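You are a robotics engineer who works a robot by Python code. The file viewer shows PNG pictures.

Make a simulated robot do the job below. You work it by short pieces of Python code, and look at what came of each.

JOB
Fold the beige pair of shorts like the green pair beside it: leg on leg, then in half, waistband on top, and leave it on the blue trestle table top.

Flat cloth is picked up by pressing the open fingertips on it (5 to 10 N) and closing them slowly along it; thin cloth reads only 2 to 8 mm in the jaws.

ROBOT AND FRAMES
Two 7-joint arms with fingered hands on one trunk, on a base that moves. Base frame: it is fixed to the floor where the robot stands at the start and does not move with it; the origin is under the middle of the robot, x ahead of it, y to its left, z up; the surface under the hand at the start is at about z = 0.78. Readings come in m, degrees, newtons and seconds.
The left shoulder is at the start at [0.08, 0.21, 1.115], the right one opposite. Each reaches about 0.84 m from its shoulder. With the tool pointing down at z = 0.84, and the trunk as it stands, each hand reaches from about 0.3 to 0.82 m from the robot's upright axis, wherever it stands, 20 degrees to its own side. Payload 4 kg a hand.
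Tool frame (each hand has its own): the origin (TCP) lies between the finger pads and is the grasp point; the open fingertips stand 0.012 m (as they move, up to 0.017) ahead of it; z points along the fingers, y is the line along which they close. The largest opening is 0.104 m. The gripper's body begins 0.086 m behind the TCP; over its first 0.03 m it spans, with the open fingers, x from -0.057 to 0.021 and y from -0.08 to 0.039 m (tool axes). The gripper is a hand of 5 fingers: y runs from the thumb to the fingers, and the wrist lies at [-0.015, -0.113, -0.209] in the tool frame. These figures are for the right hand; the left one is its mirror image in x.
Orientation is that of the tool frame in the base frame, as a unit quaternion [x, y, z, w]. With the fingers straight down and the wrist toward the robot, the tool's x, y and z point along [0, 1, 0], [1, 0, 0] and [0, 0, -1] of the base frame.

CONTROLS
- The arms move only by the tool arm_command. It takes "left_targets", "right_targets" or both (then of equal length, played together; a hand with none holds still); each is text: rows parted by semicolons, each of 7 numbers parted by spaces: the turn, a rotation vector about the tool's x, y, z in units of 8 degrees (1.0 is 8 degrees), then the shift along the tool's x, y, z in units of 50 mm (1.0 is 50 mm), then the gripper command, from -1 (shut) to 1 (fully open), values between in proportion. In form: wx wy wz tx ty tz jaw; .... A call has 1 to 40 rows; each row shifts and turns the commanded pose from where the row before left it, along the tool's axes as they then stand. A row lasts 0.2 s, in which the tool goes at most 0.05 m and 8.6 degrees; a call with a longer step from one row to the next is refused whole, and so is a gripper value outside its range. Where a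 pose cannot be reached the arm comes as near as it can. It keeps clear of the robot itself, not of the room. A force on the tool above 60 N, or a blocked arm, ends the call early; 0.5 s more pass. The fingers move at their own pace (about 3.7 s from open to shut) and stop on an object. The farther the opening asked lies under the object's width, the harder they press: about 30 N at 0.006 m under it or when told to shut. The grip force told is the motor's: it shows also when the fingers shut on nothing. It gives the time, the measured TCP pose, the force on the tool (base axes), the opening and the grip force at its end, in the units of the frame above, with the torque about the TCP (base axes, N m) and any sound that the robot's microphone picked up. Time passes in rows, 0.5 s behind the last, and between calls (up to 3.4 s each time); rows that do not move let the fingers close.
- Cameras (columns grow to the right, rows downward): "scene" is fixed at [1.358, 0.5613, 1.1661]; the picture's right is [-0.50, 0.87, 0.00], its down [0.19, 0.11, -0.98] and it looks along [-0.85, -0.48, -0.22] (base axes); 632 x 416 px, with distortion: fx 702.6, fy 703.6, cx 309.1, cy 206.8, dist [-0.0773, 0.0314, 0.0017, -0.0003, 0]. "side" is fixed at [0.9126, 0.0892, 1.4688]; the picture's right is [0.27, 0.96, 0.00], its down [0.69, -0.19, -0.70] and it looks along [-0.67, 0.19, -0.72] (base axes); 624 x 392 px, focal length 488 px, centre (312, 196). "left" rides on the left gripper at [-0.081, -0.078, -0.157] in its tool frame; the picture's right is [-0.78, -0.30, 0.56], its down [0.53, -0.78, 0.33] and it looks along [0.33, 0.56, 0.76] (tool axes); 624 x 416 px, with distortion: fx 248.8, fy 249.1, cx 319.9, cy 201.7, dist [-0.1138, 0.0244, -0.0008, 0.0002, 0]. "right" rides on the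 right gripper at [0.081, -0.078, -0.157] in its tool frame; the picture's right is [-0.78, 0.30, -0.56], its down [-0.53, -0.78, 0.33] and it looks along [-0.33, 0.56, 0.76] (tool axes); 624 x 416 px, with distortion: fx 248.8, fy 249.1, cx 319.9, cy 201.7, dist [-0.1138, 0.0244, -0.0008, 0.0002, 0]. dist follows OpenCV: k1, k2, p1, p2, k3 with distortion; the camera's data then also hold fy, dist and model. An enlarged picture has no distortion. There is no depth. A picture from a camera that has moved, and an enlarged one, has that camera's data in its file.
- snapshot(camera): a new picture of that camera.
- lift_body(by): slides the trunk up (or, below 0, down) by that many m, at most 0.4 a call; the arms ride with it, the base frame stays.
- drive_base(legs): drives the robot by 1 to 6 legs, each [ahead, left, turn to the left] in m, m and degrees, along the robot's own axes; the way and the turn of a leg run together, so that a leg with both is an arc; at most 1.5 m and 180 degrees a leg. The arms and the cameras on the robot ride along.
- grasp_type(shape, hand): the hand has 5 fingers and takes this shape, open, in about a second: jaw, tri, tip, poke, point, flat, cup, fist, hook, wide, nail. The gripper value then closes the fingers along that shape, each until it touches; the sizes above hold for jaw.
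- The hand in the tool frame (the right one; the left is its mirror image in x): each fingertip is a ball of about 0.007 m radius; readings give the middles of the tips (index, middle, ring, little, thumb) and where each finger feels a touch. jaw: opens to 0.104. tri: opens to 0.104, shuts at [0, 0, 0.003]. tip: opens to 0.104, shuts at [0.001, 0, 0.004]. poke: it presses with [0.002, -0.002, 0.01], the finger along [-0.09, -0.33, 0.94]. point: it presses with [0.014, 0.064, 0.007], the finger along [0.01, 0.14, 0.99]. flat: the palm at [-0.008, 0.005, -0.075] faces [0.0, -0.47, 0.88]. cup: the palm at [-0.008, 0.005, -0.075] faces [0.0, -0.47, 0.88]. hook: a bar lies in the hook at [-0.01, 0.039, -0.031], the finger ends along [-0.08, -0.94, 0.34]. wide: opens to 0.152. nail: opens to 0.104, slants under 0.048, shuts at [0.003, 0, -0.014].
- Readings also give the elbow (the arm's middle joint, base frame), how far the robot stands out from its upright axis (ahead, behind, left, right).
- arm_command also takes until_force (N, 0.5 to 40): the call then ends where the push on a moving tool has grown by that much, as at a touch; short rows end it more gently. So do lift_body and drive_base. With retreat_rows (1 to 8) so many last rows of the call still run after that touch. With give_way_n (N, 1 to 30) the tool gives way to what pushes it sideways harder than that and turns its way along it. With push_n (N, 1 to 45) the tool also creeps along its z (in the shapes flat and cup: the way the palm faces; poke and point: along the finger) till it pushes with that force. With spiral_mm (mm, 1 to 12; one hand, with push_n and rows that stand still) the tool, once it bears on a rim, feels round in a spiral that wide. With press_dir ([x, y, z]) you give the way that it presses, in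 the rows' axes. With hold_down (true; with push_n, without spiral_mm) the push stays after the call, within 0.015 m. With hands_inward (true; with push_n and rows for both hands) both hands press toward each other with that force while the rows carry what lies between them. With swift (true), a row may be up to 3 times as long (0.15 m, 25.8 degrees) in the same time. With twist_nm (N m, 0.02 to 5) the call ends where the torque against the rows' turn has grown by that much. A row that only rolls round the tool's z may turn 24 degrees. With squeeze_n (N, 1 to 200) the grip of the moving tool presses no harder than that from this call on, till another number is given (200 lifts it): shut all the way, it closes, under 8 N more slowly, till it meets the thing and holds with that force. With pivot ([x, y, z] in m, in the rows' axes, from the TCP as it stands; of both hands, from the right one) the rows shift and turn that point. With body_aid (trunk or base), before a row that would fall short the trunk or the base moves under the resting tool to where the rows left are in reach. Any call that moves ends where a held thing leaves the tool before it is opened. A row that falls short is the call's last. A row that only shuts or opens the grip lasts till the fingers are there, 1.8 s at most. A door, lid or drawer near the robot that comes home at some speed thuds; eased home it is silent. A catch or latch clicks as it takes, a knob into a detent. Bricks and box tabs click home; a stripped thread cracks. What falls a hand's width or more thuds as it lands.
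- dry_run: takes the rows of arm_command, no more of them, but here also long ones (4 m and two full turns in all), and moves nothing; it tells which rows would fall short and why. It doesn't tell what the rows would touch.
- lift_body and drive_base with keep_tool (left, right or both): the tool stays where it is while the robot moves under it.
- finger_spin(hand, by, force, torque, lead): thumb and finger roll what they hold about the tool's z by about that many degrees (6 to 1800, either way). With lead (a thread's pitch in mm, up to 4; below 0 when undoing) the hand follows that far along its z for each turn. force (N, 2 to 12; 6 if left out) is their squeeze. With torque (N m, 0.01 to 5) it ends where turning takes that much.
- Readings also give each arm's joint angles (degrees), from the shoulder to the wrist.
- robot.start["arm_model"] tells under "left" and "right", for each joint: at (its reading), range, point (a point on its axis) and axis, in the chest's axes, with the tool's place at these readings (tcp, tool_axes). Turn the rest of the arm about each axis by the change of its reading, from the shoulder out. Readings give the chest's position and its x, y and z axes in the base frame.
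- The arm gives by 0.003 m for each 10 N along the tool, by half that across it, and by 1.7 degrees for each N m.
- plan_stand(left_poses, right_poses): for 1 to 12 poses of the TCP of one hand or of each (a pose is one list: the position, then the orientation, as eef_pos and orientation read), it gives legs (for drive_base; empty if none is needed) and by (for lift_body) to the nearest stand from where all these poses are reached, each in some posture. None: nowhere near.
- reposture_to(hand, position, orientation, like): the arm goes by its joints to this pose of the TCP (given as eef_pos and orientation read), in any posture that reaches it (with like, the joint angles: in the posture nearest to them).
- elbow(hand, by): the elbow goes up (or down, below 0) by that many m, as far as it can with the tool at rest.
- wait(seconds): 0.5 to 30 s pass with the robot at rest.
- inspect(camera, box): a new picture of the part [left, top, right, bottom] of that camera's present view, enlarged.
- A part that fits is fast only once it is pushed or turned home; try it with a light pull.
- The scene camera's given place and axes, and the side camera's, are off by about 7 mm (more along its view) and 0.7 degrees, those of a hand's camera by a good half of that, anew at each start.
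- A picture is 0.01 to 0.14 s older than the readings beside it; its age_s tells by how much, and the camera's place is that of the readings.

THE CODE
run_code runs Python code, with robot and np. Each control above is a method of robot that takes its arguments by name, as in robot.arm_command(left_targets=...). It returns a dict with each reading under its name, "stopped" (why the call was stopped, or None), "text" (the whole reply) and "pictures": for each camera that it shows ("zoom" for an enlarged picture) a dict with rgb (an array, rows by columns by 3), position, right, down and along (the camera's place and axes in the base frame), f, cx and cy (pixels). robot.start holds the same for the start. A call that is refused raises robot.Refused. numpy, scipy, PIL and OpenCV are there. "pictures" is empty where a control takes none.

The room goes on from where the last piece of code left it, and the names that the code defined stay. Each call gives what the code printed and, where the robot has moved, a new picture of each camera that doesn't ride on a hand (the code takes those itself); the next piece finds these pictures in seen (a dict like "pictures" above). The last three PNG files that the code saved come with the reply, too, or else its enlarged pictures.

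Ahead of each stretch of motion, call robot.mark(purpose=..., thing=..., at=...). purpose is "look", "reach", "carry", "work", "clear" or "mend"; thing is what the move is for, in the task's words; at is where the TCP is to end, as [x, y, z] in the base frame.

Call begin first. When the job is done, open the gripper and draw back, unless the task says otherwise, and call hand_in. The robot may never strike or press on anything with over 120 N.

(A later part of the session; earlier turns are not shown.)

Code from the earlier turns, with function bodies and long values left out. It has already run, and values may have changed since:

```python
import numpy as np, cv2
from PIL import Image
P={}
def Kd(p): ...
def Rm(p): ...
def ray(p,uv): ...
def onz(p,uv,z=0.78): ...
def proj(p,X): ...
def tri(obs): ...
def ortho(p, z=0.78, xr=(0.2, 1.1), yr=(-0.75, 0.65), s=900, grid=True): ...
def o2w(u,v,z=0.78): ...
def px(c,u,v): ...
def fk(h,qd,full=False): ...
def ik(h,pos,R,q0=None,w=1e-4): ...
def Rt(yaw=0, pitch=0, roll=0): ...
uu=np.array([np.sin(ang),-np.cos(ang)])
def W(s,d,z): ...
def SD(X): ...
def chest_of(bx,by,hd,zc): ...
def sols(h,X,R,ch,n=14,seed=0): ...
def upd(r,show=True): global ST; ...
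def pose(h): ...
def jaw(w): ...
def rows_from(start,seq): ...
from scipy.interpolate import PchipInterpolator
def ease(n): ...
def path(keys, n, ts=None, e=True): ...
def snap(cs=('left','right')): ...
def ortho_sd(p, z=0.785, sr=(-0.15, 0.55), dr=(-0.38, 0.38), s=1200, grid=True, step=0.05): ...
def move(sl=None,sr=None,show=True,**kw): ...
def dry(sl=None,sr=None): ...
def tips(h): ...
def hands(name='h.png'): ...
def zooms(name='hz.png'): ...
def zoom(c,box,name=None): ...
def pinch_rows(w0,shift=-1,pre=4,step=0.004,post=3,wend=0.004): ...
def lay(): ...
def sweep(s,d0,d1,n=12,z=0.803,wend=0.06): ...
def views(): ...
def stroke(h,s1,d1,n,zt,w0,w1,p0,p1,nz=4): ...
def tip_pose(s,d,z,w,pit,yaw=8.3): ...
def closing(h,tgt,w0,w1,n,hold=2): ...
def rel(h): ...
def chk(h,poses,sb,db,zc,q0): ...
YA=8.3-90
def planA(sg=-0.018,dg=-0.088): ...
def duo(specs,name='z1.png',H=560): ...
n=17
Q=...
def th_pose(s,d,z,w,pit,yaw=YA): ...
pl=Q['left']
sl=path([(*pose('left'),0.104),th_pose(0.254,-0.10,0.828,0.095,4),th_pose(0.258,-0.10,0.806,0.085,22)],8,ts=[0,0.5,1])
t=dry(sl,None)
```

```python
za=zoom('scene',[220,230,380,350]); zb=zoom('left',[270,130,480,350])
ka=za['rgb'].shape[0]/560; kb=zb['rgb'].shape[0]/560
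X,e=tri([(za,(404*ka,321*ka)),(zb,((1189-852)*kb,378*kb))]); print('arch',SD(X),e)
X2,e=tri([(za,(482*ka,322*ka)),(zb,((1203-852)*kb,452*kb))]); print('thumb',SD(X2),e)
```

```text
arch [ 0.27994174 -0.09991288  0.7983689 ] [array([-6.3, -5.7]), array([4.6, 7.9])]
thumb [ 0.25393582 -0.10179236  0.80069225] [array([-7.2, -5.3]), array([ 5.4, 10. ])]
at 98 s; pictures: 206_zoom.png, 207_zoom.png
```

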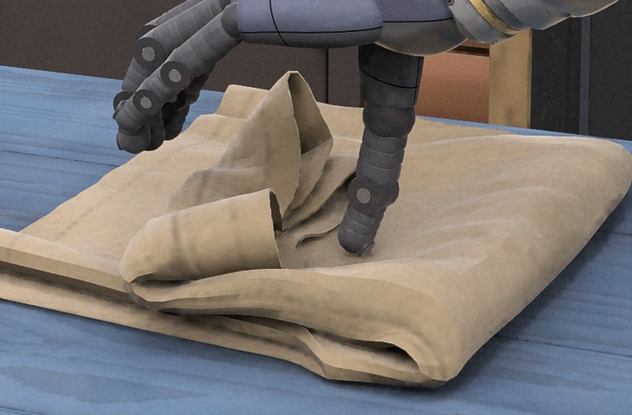

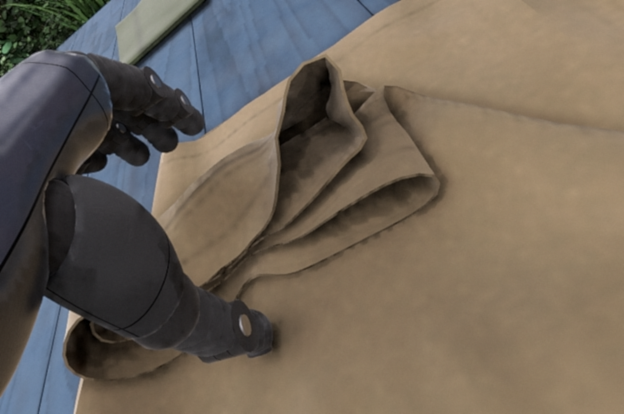

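```python
robot.mark(purpose='mend',thing='folded-back waistband',at=th_pose(0.338,-0.098,0.838,0.075,15)[0].tolist())
keys=[(*pose('left'),0.085)]+[th_pose(s,-0.098,z,w,p) for s,z,w,p in [(0.272,0.7995,0.085,22),(0.30,0.799,0.085,22),(0.312,0.808,0.085,22),(0.323,0.826,0.08,19),(0.338,0.838,0.075,15)]]
sl=path(keys,14,e=False)
t=dry(sl,None)
if t.startswith('every'):
    r=move(sl,None)
    print(tips('left'))
    duo([('scene',[200,215,380,350]),('left',[270,130,480,350])])
    Q=snap(('right',)); Image.fromarray(zoom('right',[30,0,260,170])['rgb']).save('z2.png')
```

```text
every row is in reach
left fingertips at the last pose, as now bent (base frame): [[0.516, -0.108, 0.862], [0.533, -0.105, 0.862], [0.55, -0.102, 0.866], [0.564, -0.095, 0.881], [0.508, -0.011, 0.837]]
stopped: None t 101.6 base [0.0441, -0.0152, 7.9] chest [0.0482, -0.0128, 1.114]
left [0.5156, -0.0584, 0.853] sd [ 0.3813 -0.0979  0.853 ] F [0.7, 0.9, 0.6] open 0.0751 gf 0.1 q [18.8, 64.5, -77.9, 81.1, 93.7, -53.6, -40.6]
right [0.4121, -0.3362, 0.9393] sd [ 0.6412 -0.2404  0.9393] F [-0.4, -0.7, -1.9] open 0.0614 gf 0.0 q [-5.2, 108.1, 90.2, 123.5, -78.3, -105.7, -132.5]
[[ 0.4251 -0.1037  0.8602]
 [ 0.4253 -0.0865  0.8608]
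 [ 0.4243 -0.0697  0.8647]
 [ 0.4208 -0.0566  0.8777]
 [ 0.3382 -0.0978  0.8381]]
at 102 s; pictures: scene, side, z1.png, z2.png
```

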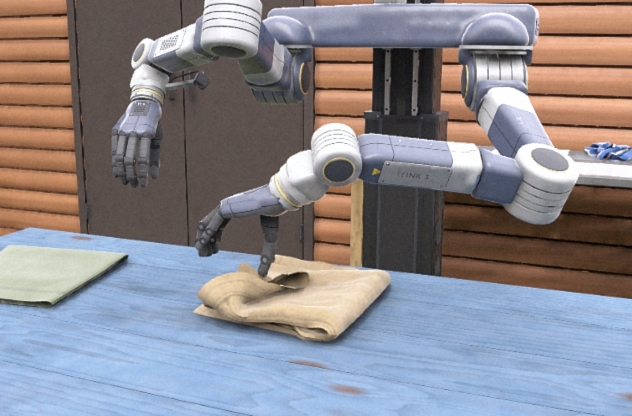

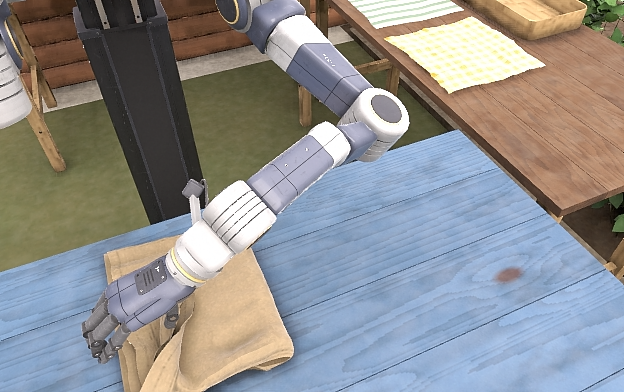

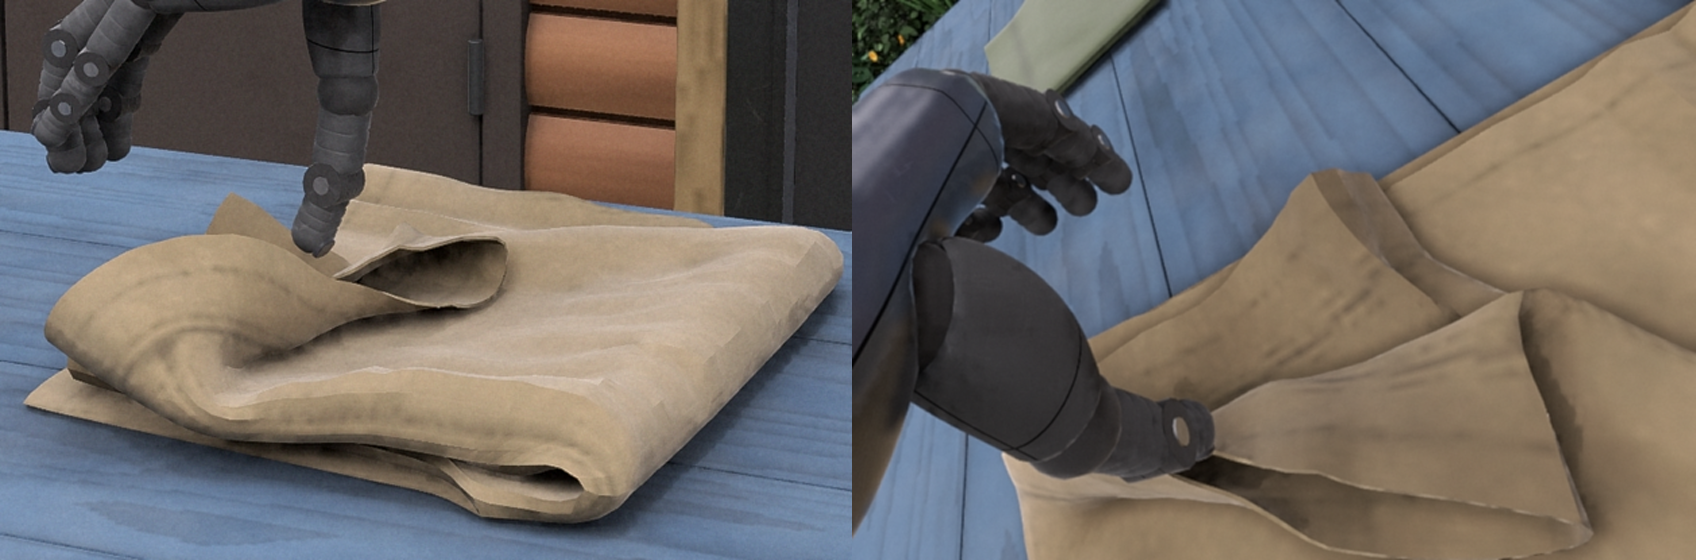

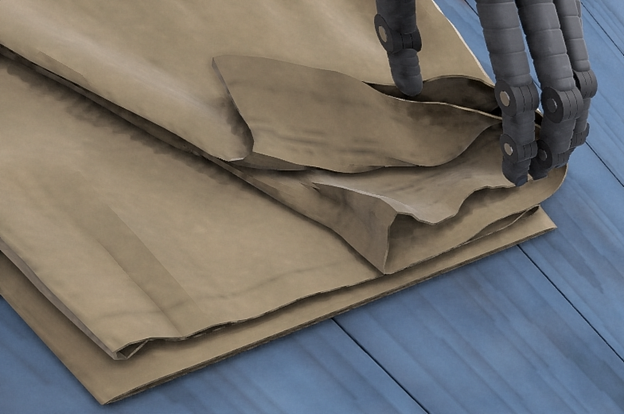

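```python
Q=views()
za=zoom('scene',[200,230,360,340]); zb=zoom('left',[300,140,500,370]); zc=zoom('right',[80,0,240,120])
ims=[za['rgb'],zb['rgb'],zc['rgb']]; print([i.shape for i in ims])
H=max(i.shape[0] for i in ims)
Image.fromarray(np.hstack([np.pad(i,((0,H-i.shape[0]),(0,0),(0,0))) for i in ims])).save('z1.png')
```

```text
[(415, 632, 3), (414, 624, 3), (414, 624, 3)]
at 102 s; pictures: h.png, o.png, z1.png
```

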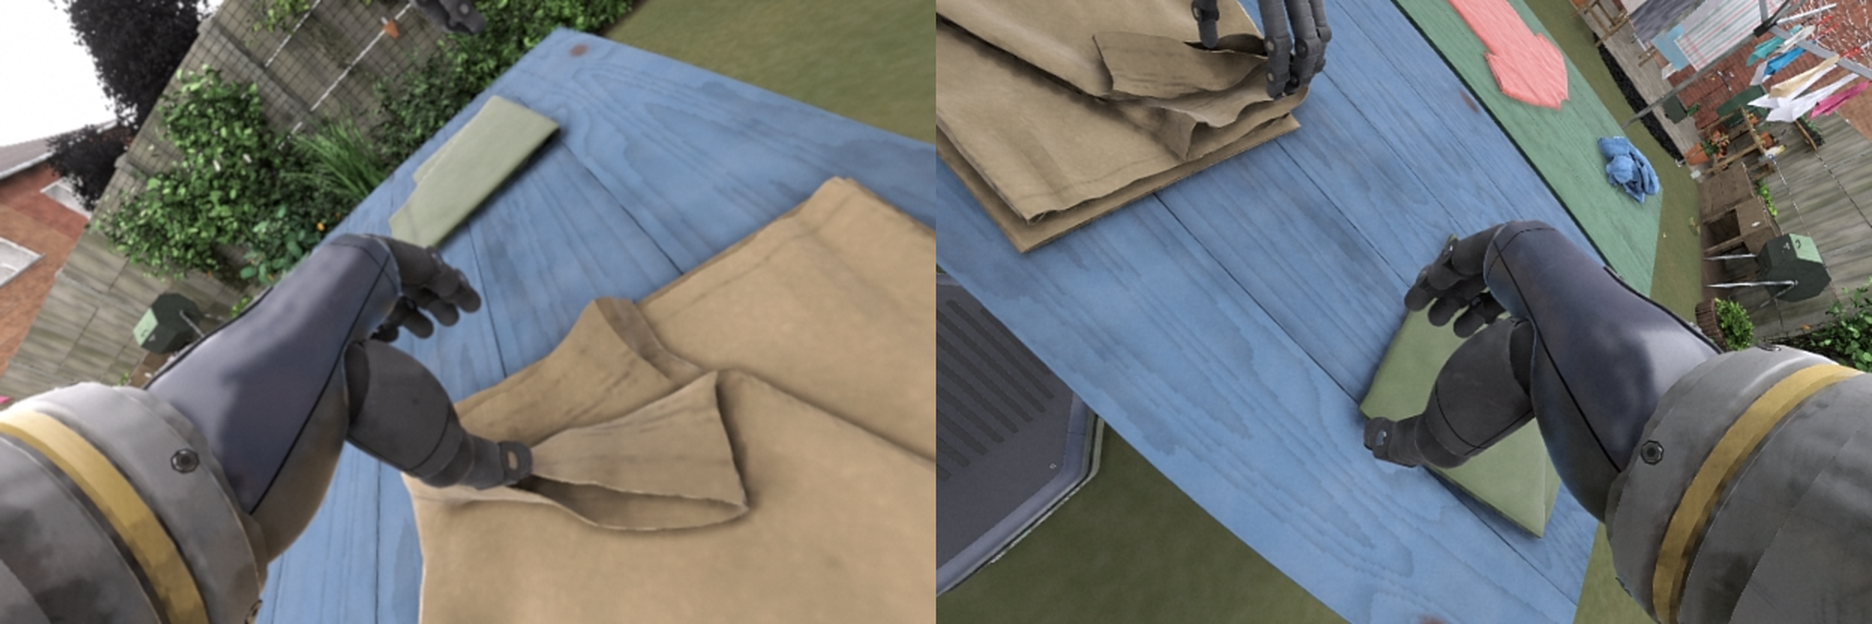

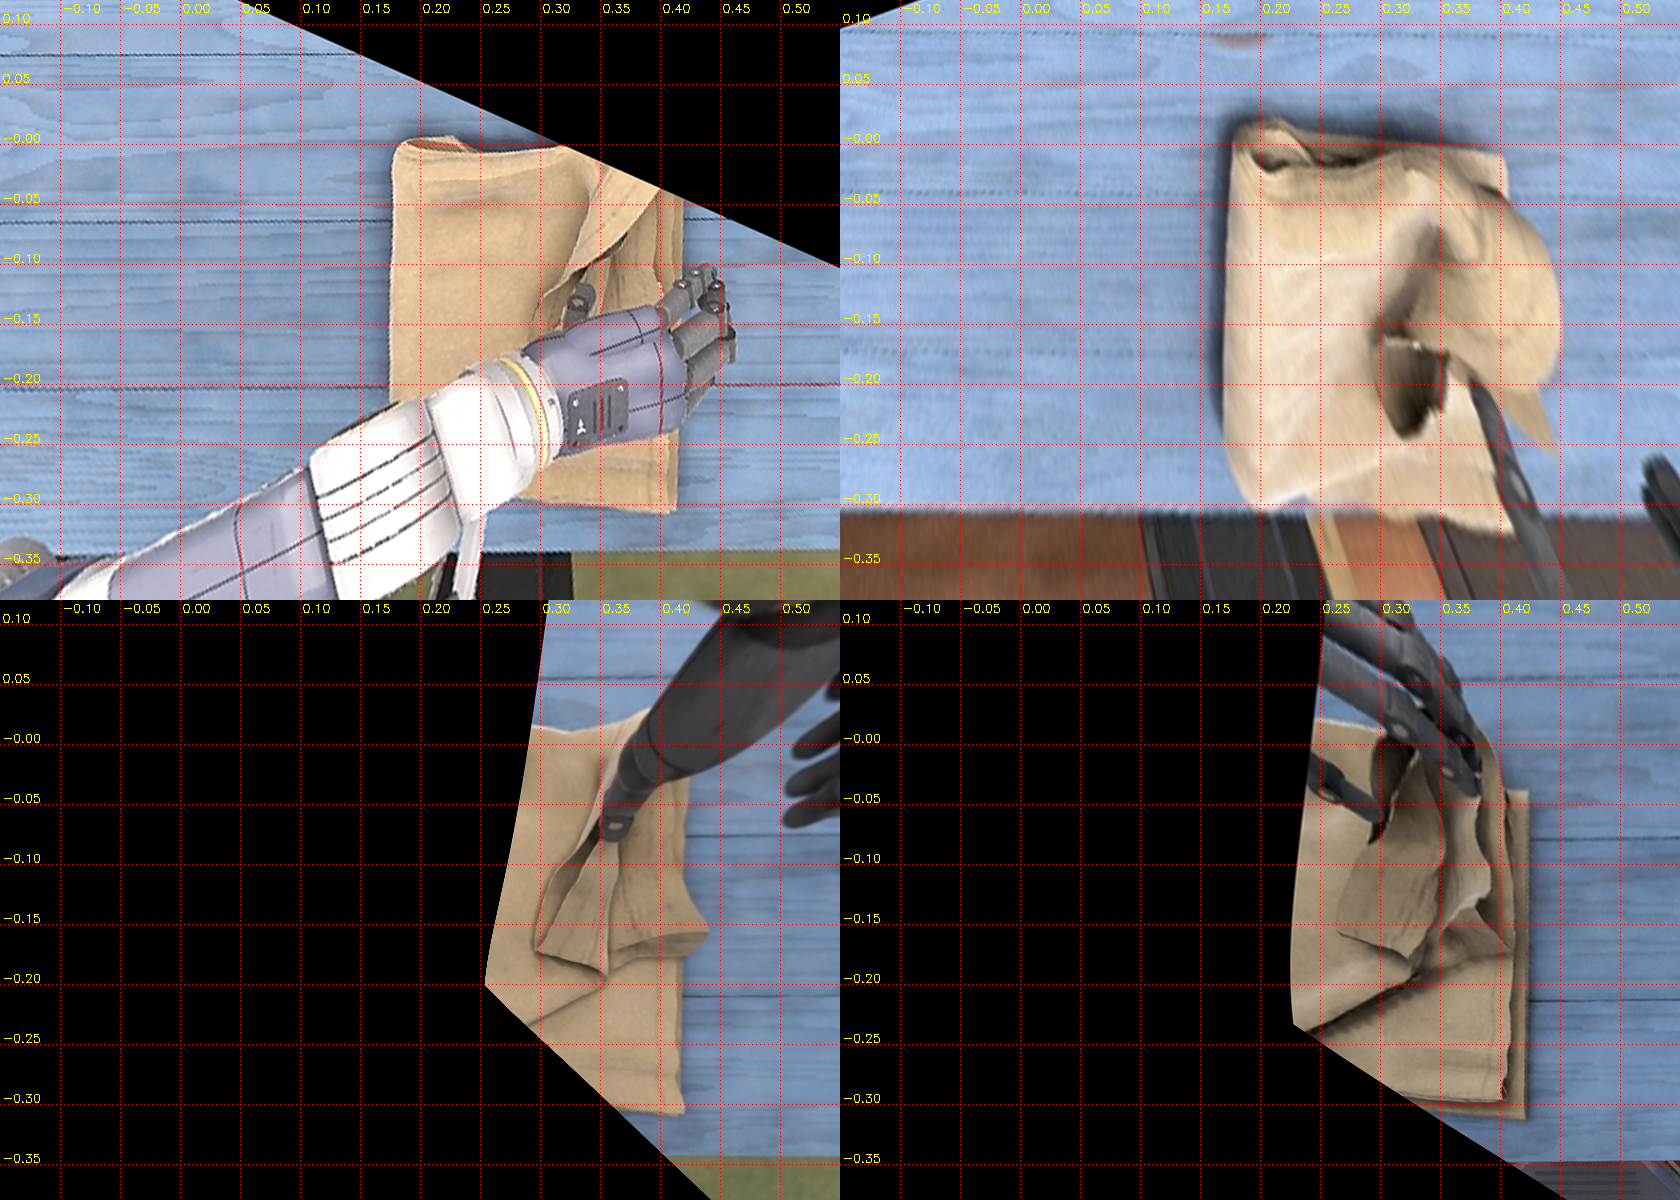

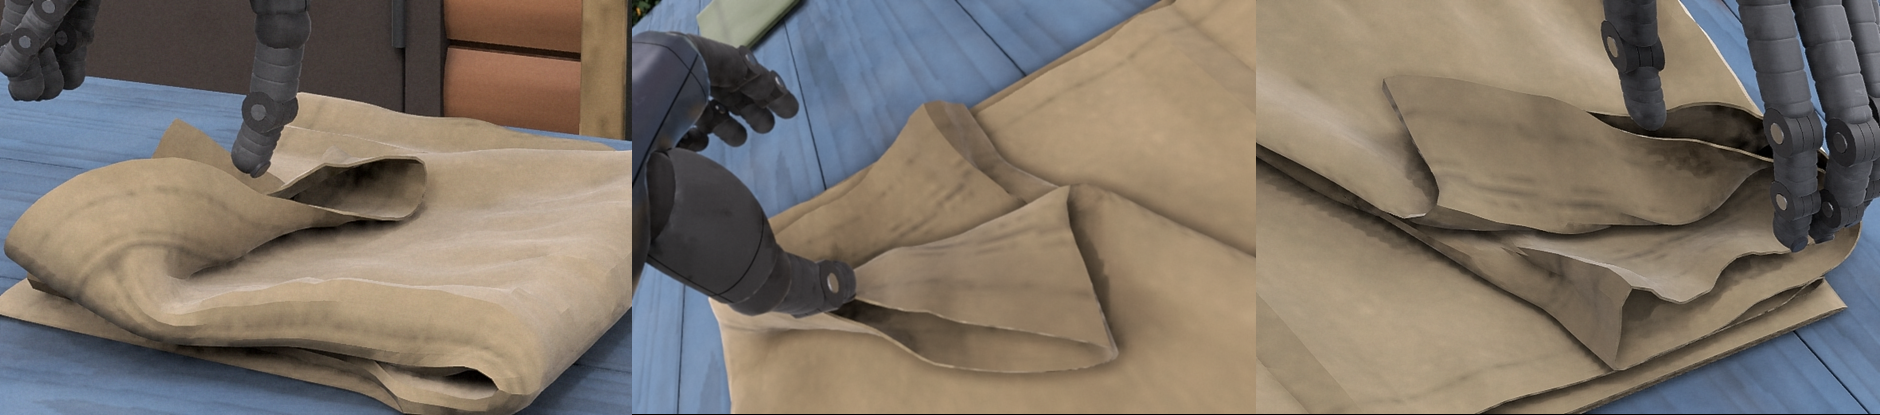

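```python
for n,o in {'corner':[(zb,(480,355)),(zc,(128,82)),(za,(422,165))],'crease':[(zb,(438,188)),(zc,(182,203))],'thumb':[(zb,(203,284)),(zc,(388,110)),(za,(252,157))],'Btop':[(zb,(294,103)),(zc,(378,291)),(za,(178,120))],'Abot':[(zc,(360,368)),(zb,(332,107))]}.items():
    X,e=tri(o); print(n,SD(X).round(4),e)
# D edge: match by closest rays
def curve(pts,n=60):
    pts=np.array(pts,float); t=np.linspace(0,1,len(pts)); return PchipInterpolator(t,pts)(np.linspace(0,1,n))
cb=curve([(480,355),(440,366),(380,373),(330,368),(295,358),(250,335),(215,320)]); ca=curve([(426,175),(418,205),(400,218),(370,219),(335,210),(300,202),(268,190),(230,172)],120)
for uv in cb[::7]:
    best=min(((sum(np.linalg.norm(x) for x in tri([(zb,uv),(za,v)])[1]),i) for i,v in enumerate(ca)))
    print(uv.round(),ca[best[1]].round(),round(best[0],1),SD(tri([(zb,uv),(za,ca[best[1]])])[0]).round(4))
```

```text
corner [ 0.2888 -0.1715  0.8131] [array([ 7.4, 11.7]), array([-5.4, -1.3]), array([-9.4, -1.4])]
crease [ 0.3427 -0.1908  0.8144] [array([-1.5,  0.1]), array([-1.6, -0.1])]
thumb [ 0.3339 -0.0969  0.8351] [array([6.3, 8.7]), array([-3. , -2.7]), array([-11.6,  -4.4])]
Btop [ 0.4015 -0.1617  0.8251] [array([3.2, 7.4]), array([-10.6,  -3.5]), array([-13.6,  -5.8])]
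Abot [ 0.4153 -0.1752  0.7972] [array([-1. ,  0.2]), array([-0.8,  0.1])]
[480. 355.] [396. 218.] 0.6 [ 0.2961 -0.1704  0.788 ]
[453. 363.] [389. 219.] 0.1 [ 0.2957 -0.1616  0.7908]
[416. 370.] [376. 219.] 0.7 [ 0.2966 -0.1496  0.7944]
[373. 373.] [358. 217.] 1.2 [ 0.2989 -0.1362  0.7993]
[337. 369.] [341. 212.] 0.0 [ 0.3022 -0.1258  0.8046]
[310. 363.] [327. 208.] 0.9 [ 0.3056 -0.1183  0.8083]
[283. 353.] [306. 204.] 0.1 [ 0.3112 -0.1105  0.812 ]
[251. 335.] [280. 195.] 1.0 [ 0.3191 -0.1017  0.8176]
[225. 324.] [257. 185.] 0.0 [ 0.3252 -0.0942  0.8231]
at 102 s; pictures: none, as the robot has not moved
```

```python
robot.mark(purpose='mend',thing='folded-back corner of the waistband',at=th_pose(0.405,-0.168,0.822,0.075,18)[0].tolist())
k1=[(*pose('left'),0.075)]+[th_pose(s,d,z,0.075,p) for s,d,z,p in [(0.315,-0.10,0.846,18),(0.283,-0.106,0.832,22),(0.280,-0.110,0.804,25)]]
a=path(k1,8,e=False)
k2=[a[-1]]+[th_pose(s,d,z,0.075,p) for s,d,z,p in [(0.293,-0.112,0.8005,25),(0.316,-0.122,0.800,25),(0.322,-0.15,0.805,25),(0.337,-0.164,0.822,24),(0.365,-0.168,0.828,22),(0.405,-0.168,0.822,18)]]
b=path(k2,17,e=False)
t=dry(a+b,None)
if t.startswith('every'):
    r=move(a+b,None)
    print(tips('left'))
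    Q=views()
    duo([('scene',[170,220,400,350]),('right',[60,0,290,170])])
```

```text
every row is in reach
left fingertips at the last pose, as now bent (base frame): [[0.455, -0.177, 0.848], [0.472, -0.175, 0.848], [0.489, -0.171, 0.852], [0.503, -0.166, 0.866], [0.449, -0.092, 0.821]]
stopped: None t 107.8 base [0.0441, -0.0152, 7.9] chest [0.048, -0.0128, 1.1147]
left [0.4555, -0.1335, 0.838] sd [ 0.4469 -0.1682  0.838 ] F [-2.7, 0.3, 1.0] open 0.0744 gf 0.0 q [12.5, 59.4, -81.9, 88.7, 79.6, -44.1, -25.4]
right [0.412, -0.3362, 0.9394] sd [ 0.6412 -0.2405  0.9394] F [0.1, 0.7, -1.3] open 0.0614 gf 0.0 q [-5.1, 108.0, 90.4, 123.5, -78.1, -105.6, -132.5]
[[ 0.4903 -0.174   0.8476]
 [ 0.4904 -0.1568  0.8481]
 [ 0.4893 -0.14    0.8519]
 [ 0.4857 -0.1248  0.8651]
 [ 0.4047 -0.1681  0.8208]]
at 108 s; pictures: scene, side, h.png, o.png, z1.png
```

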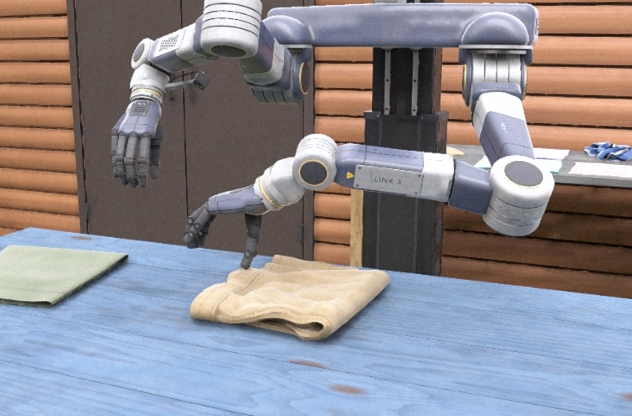

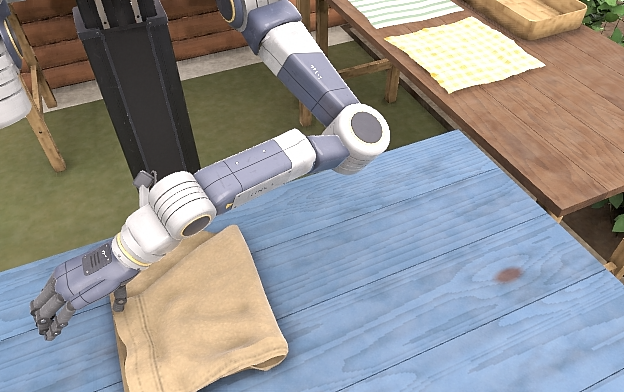

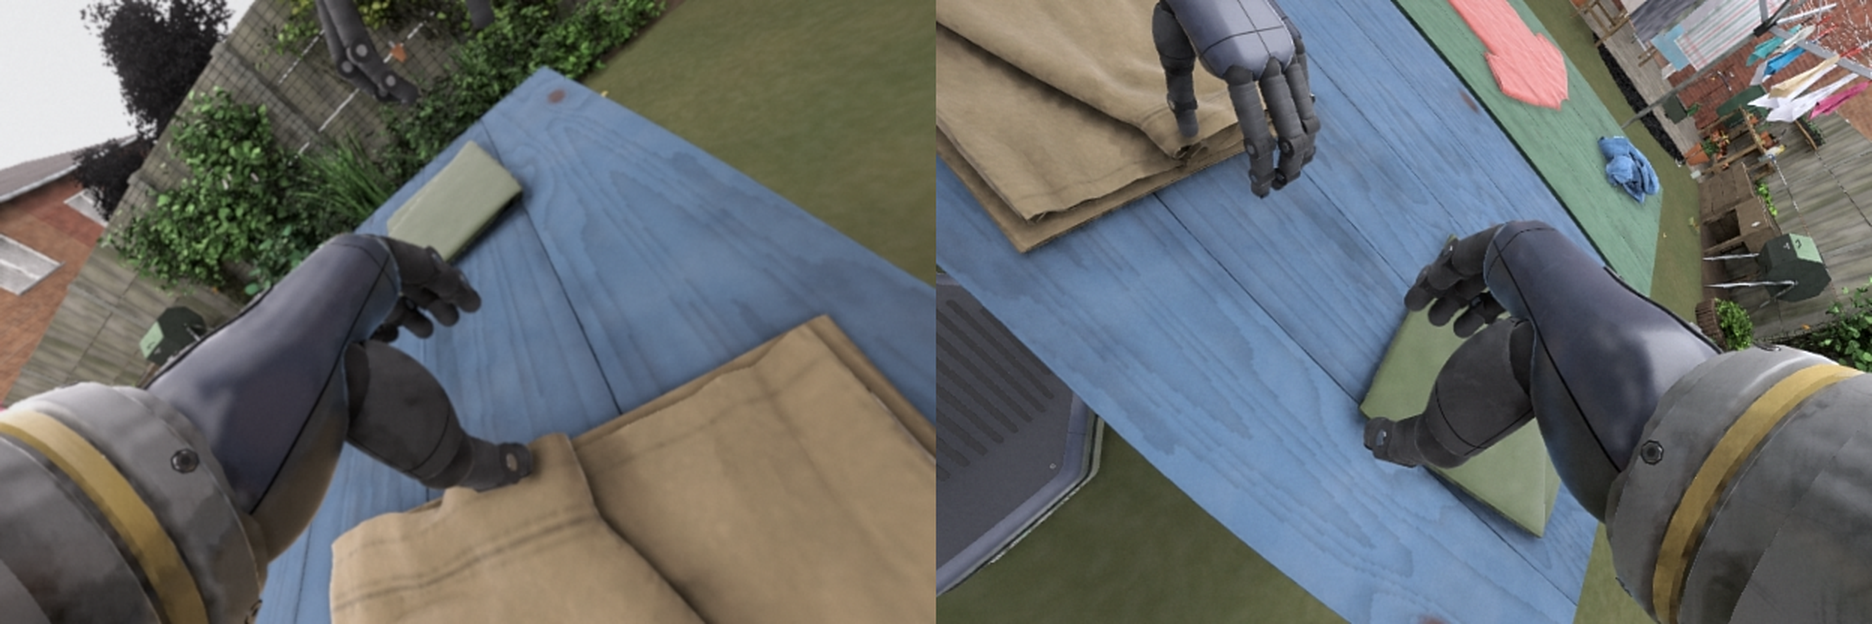

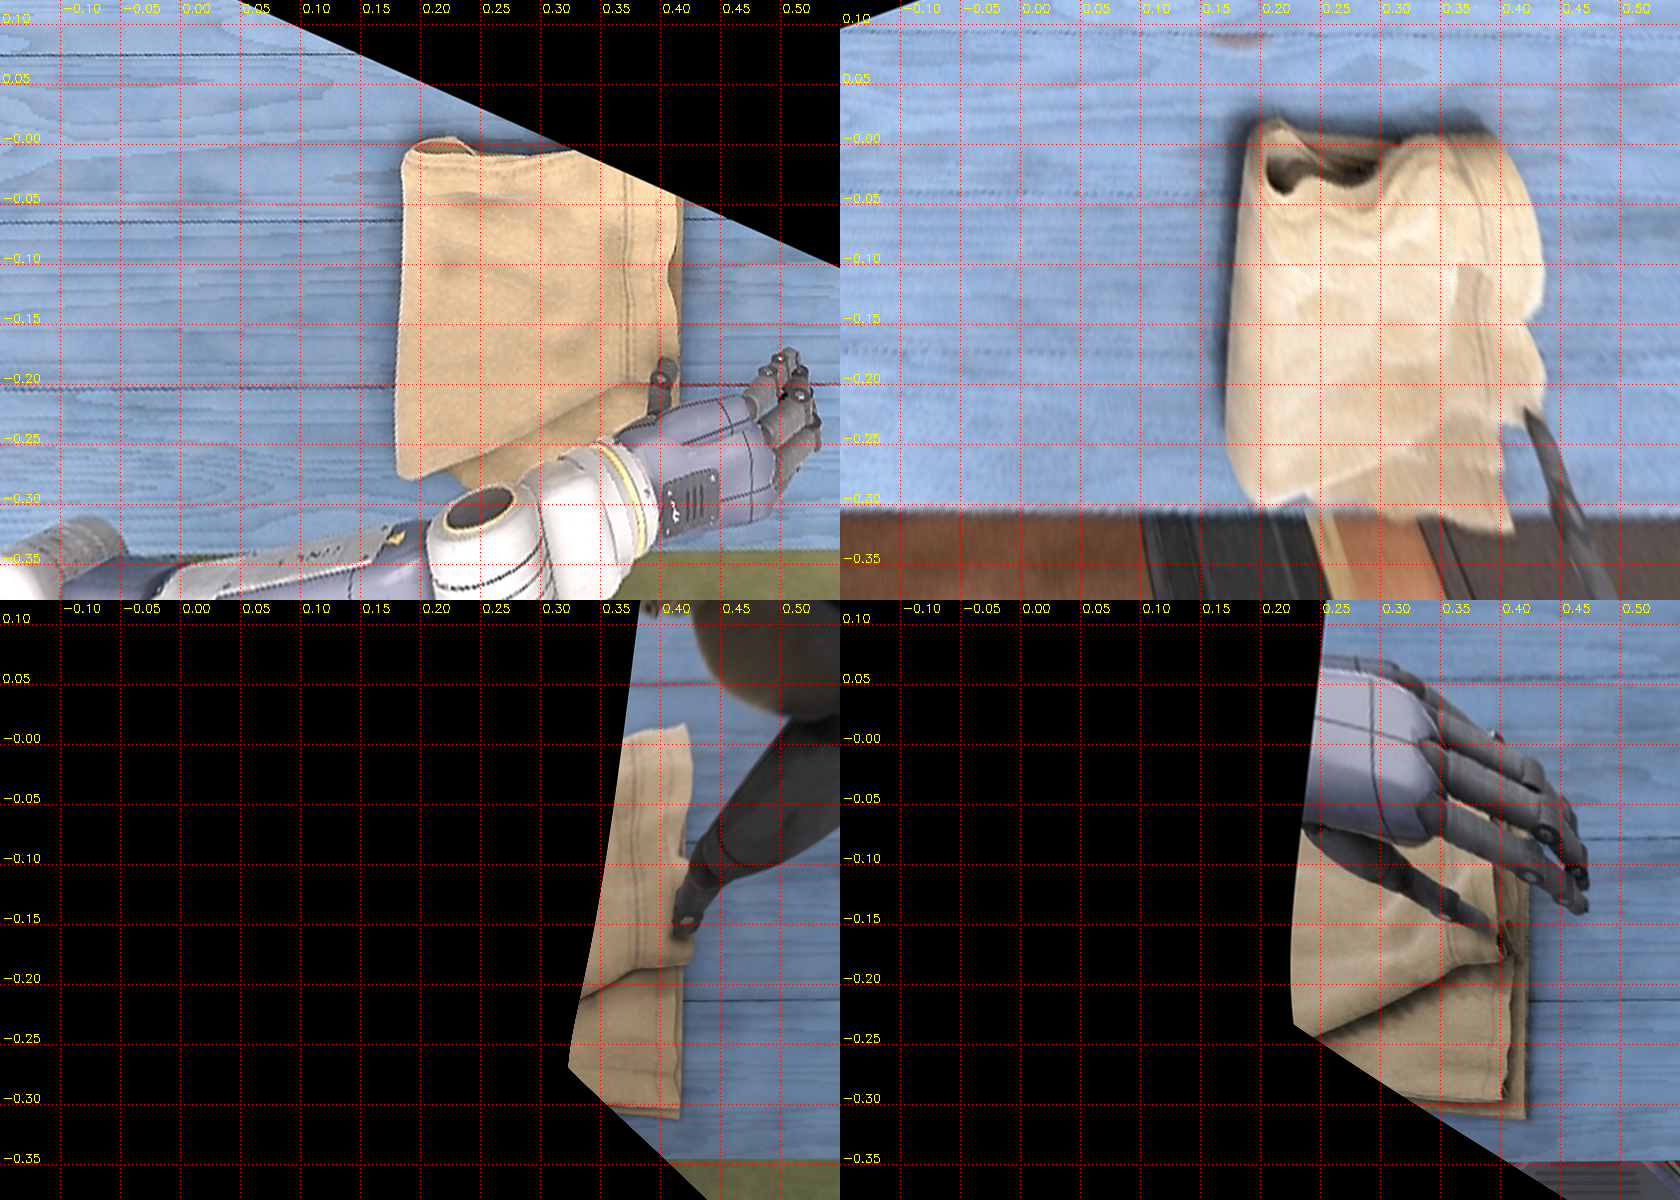

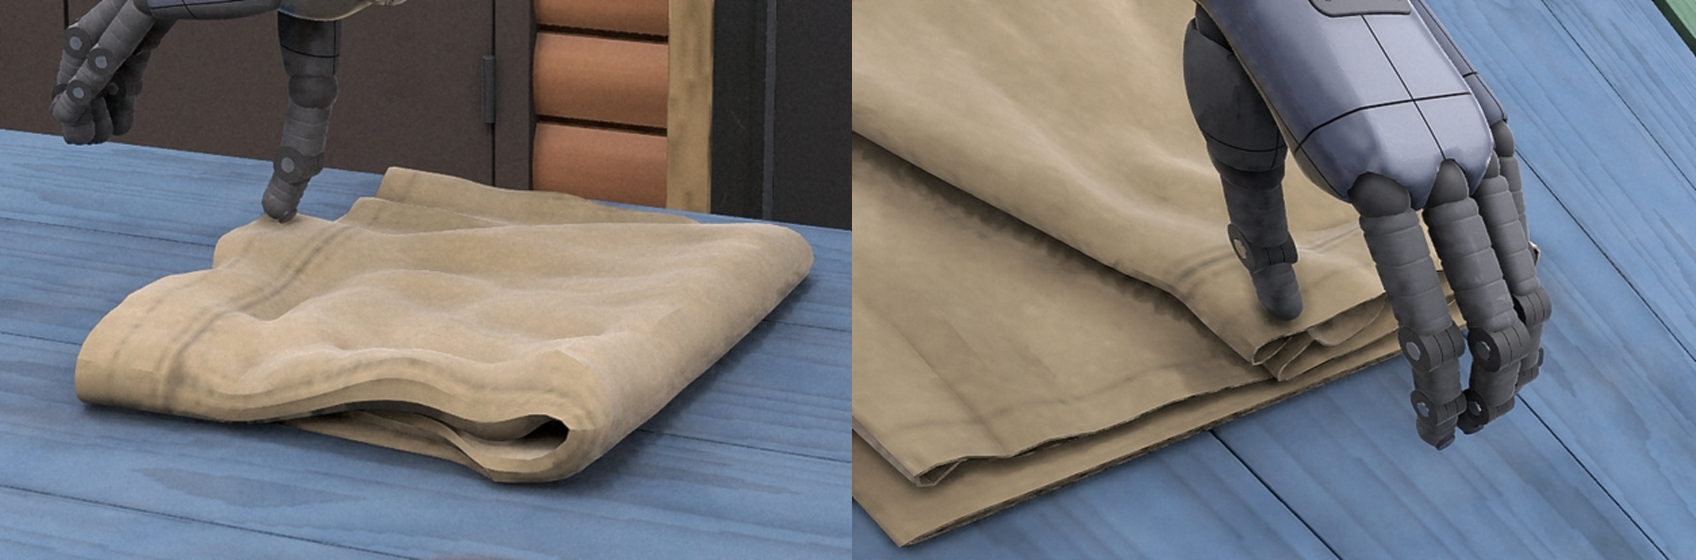

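```python
robot.mark(purpose='clear',thing='folded beige shorts',at=W(0.10,-0.19,0.97).tolist())
p,R=pose('left')
sl=path([(p,R,0.075),(p+np.r_[0.0*uu,0.05],Rt(YA+4,14),0.09),(W(0.10,-0.19,0.97),Rt(-20,0),0.104)],16,ts=[0,0.2,1])
pr_,Rr_=pose('right'); sr_=[(pr_,Rr_,0.104)]*16
t=dry(sl,sr_)
if t.startswith('every'):
    r=move(sl,sr_)
    Q=views()
    duo([('scene',[170,230,410,360]),('right',[20,0,270,180])])
```

```text
every row is in reach
left fingertips at the last pose, as now bent (base frame): [[0.422, 0.186, 0.967], [0.429, 0.201, 0.967], [0.435, 0.217, 0.971], [0.441, 0.231, 0.986], [0.341, 0.222, 0.968]]
right fingertips at the last pose, as now bent (base frame): [[0.444, -0.313, 0.935], [0.452, -0.328, 0.935], [0.459, -0.344, 0.939], [0.468, -0.356, 0.951], [0.376, -0.351, 0.936]]
stopped: None t 112.6 base [0.0441, -0.0152, 7.9] chest [0.0473, -0.0118, 1.1138]
left [0.3825, 0.2064, 0.9713] sd [ 0.1    -0.1913  0.9713] F [-0.2, -0.9, -0.3] open 0.1017 gf 0.1 q [66.5, 77.0, -61.7, 133.0, 78.2, -88.9, 32.0]
right [0.4116, -0.3343, 0.9395] sd [ 0.6393 -0.2406  0.9395] F [-0.6, 1.6, -1.9] open 0.0992 gf 0.0 q [-5.4, 108.1, 90.2, 123.6, -78.2, -105.6, -132.3]
at 113 s; pictures: scene, side, h.png, o.png, z1.png
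```

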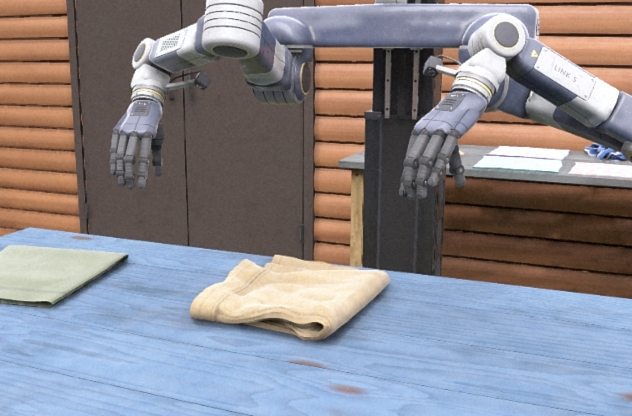

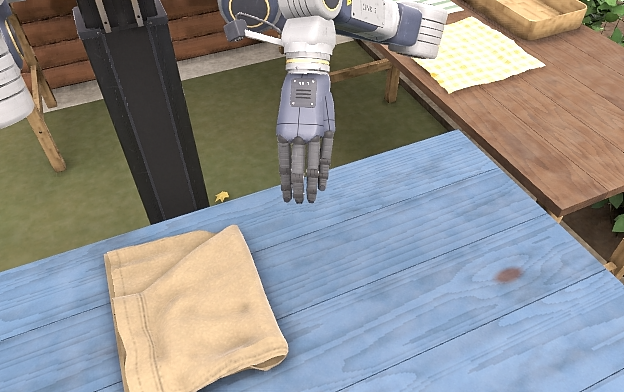

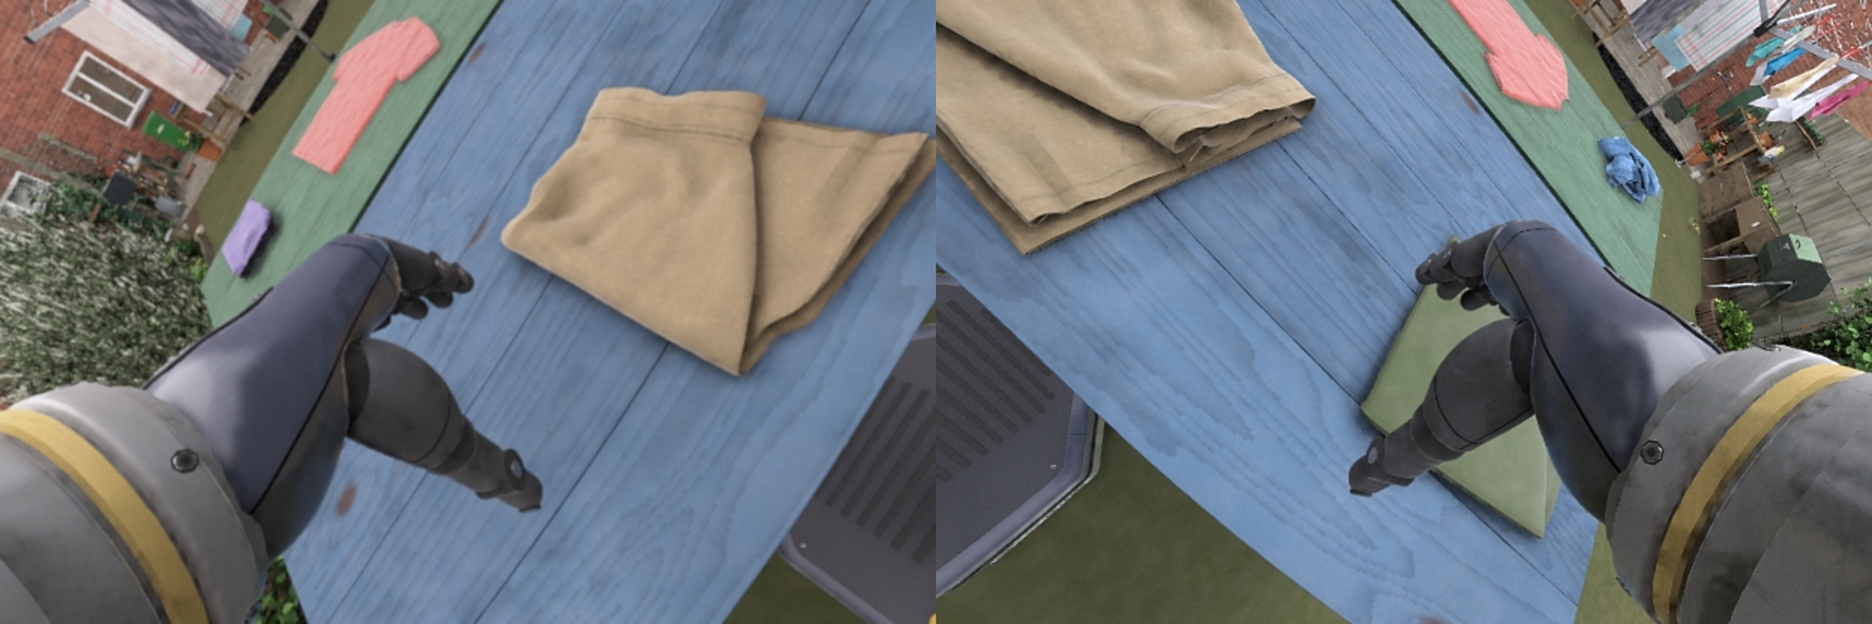

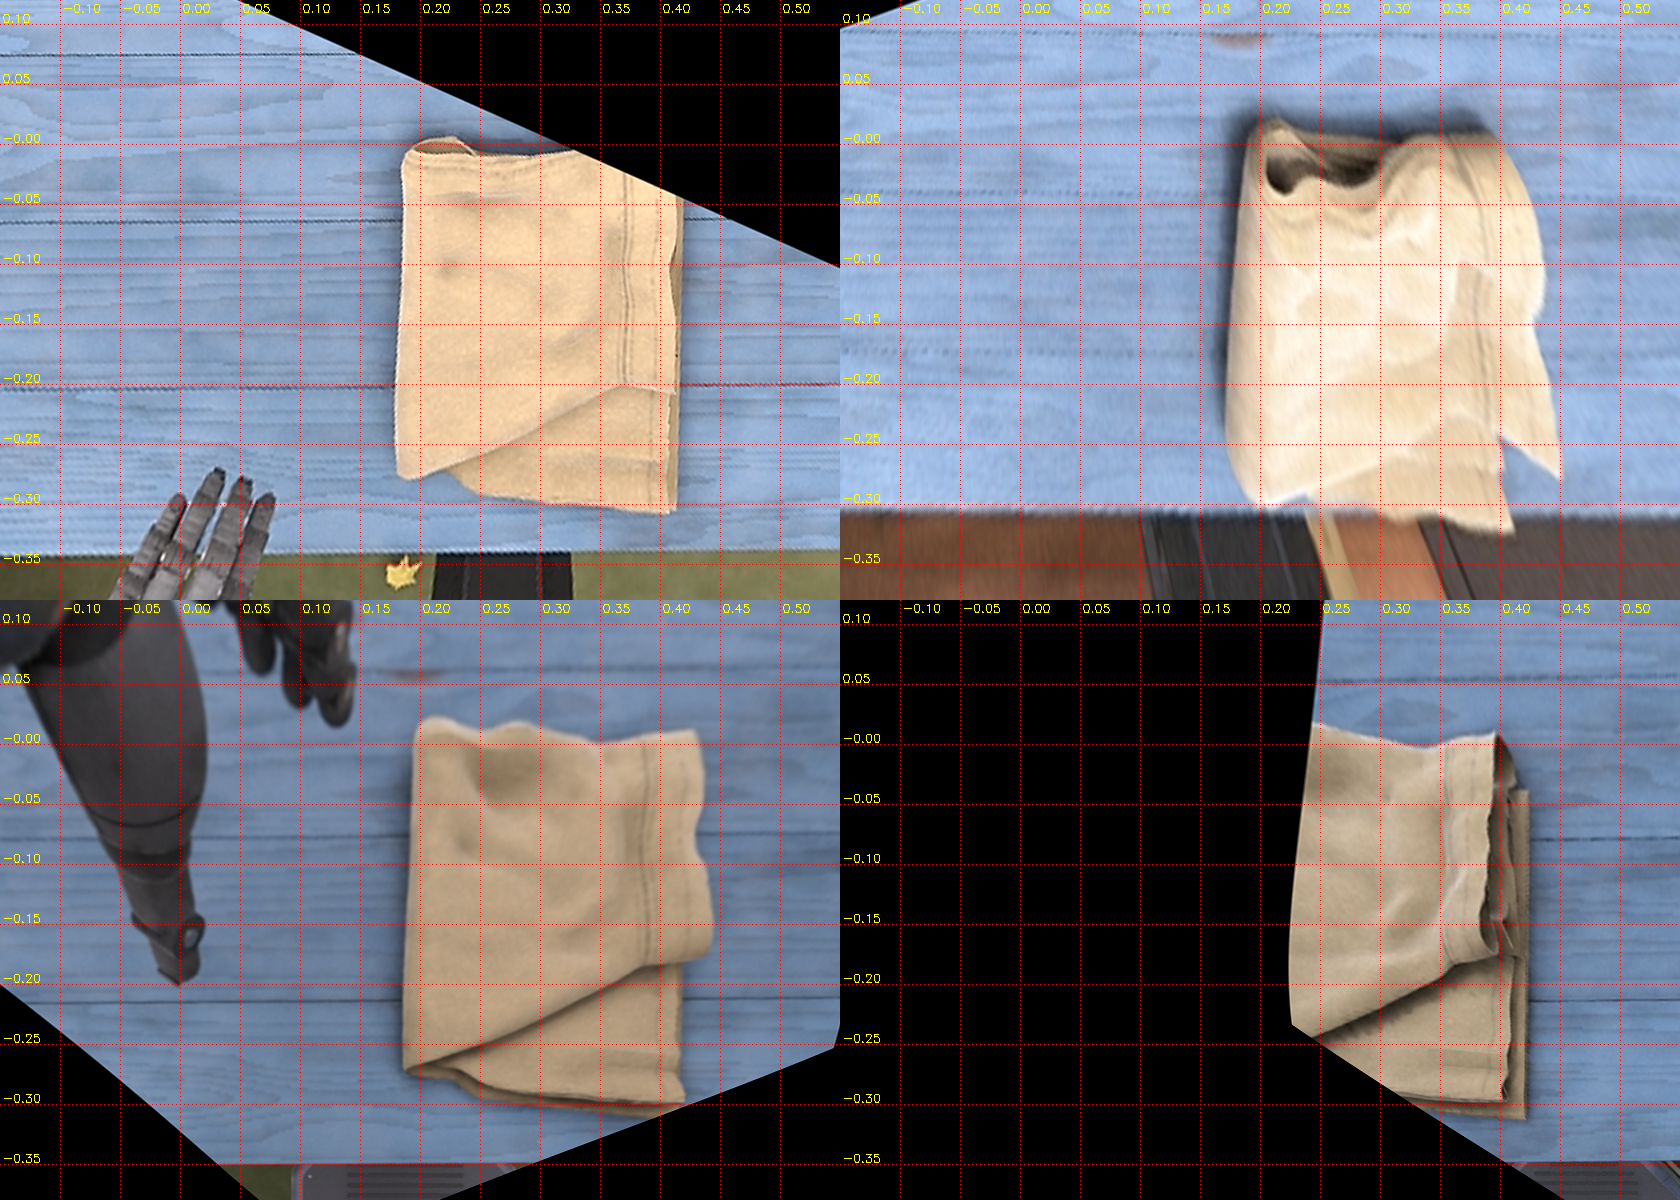

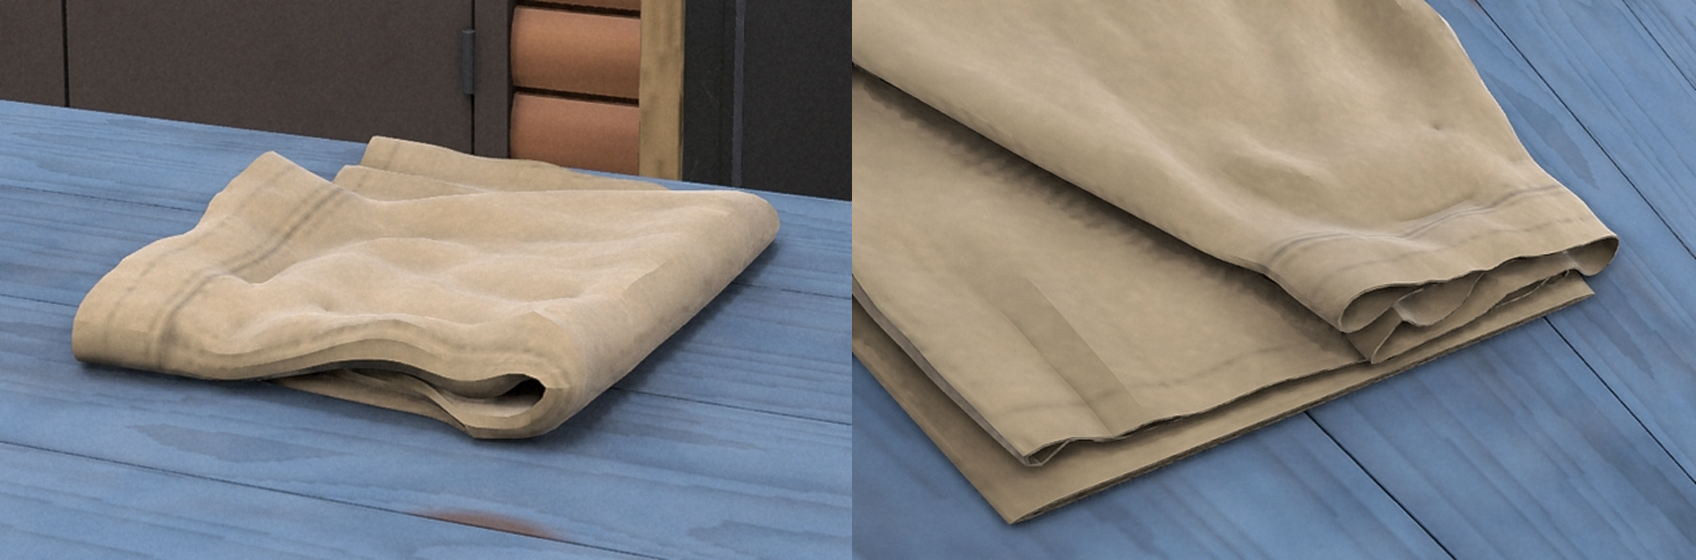

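```python
L,Rr,Sc,Sd=Q['left'],Q['right'],Q['scene'],Q['side']
print('waist near corner top',SD(tri([(Sc,(246,259)),(L,(760/1.5,95/1.5))])[0]).round(3))
print('waist far corner',SD(tri([(Sc,(192,306)),(Rr,((1315-936)/1.5,97/1.5)),(L,(603/1.5,90/1.5))])[0]).round(3))
print('fold far top',SD(tri([(Sc,(325,312)),(L,(505/1.5,228/1.5))])[0]).round(3))
a=P['scene']['rgb'][230:320,0:150]; b=Sc['rgb'][230:320,0:150]
Image.fromarray(np.hstack([a,b])).resize((1200,360),Image.LANCZOS).save('g.png')
```

```text
waist near corner top [ 0.405 -0.184  0.824]
waist far corner [ 0.407 -0.009  0.805]
fold far top [ 0.202 -0.012  0.821]
at 113 s; pictures: g.png
```

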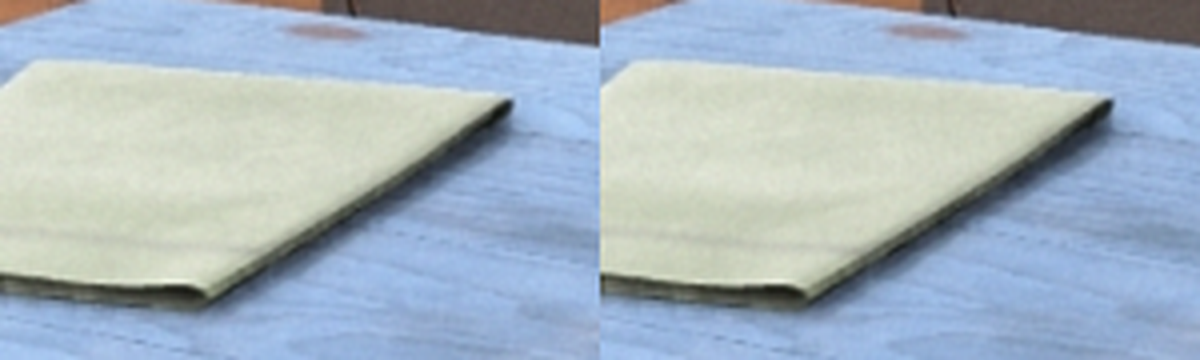

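Request:
hand_in()

```text
Handed in.
```

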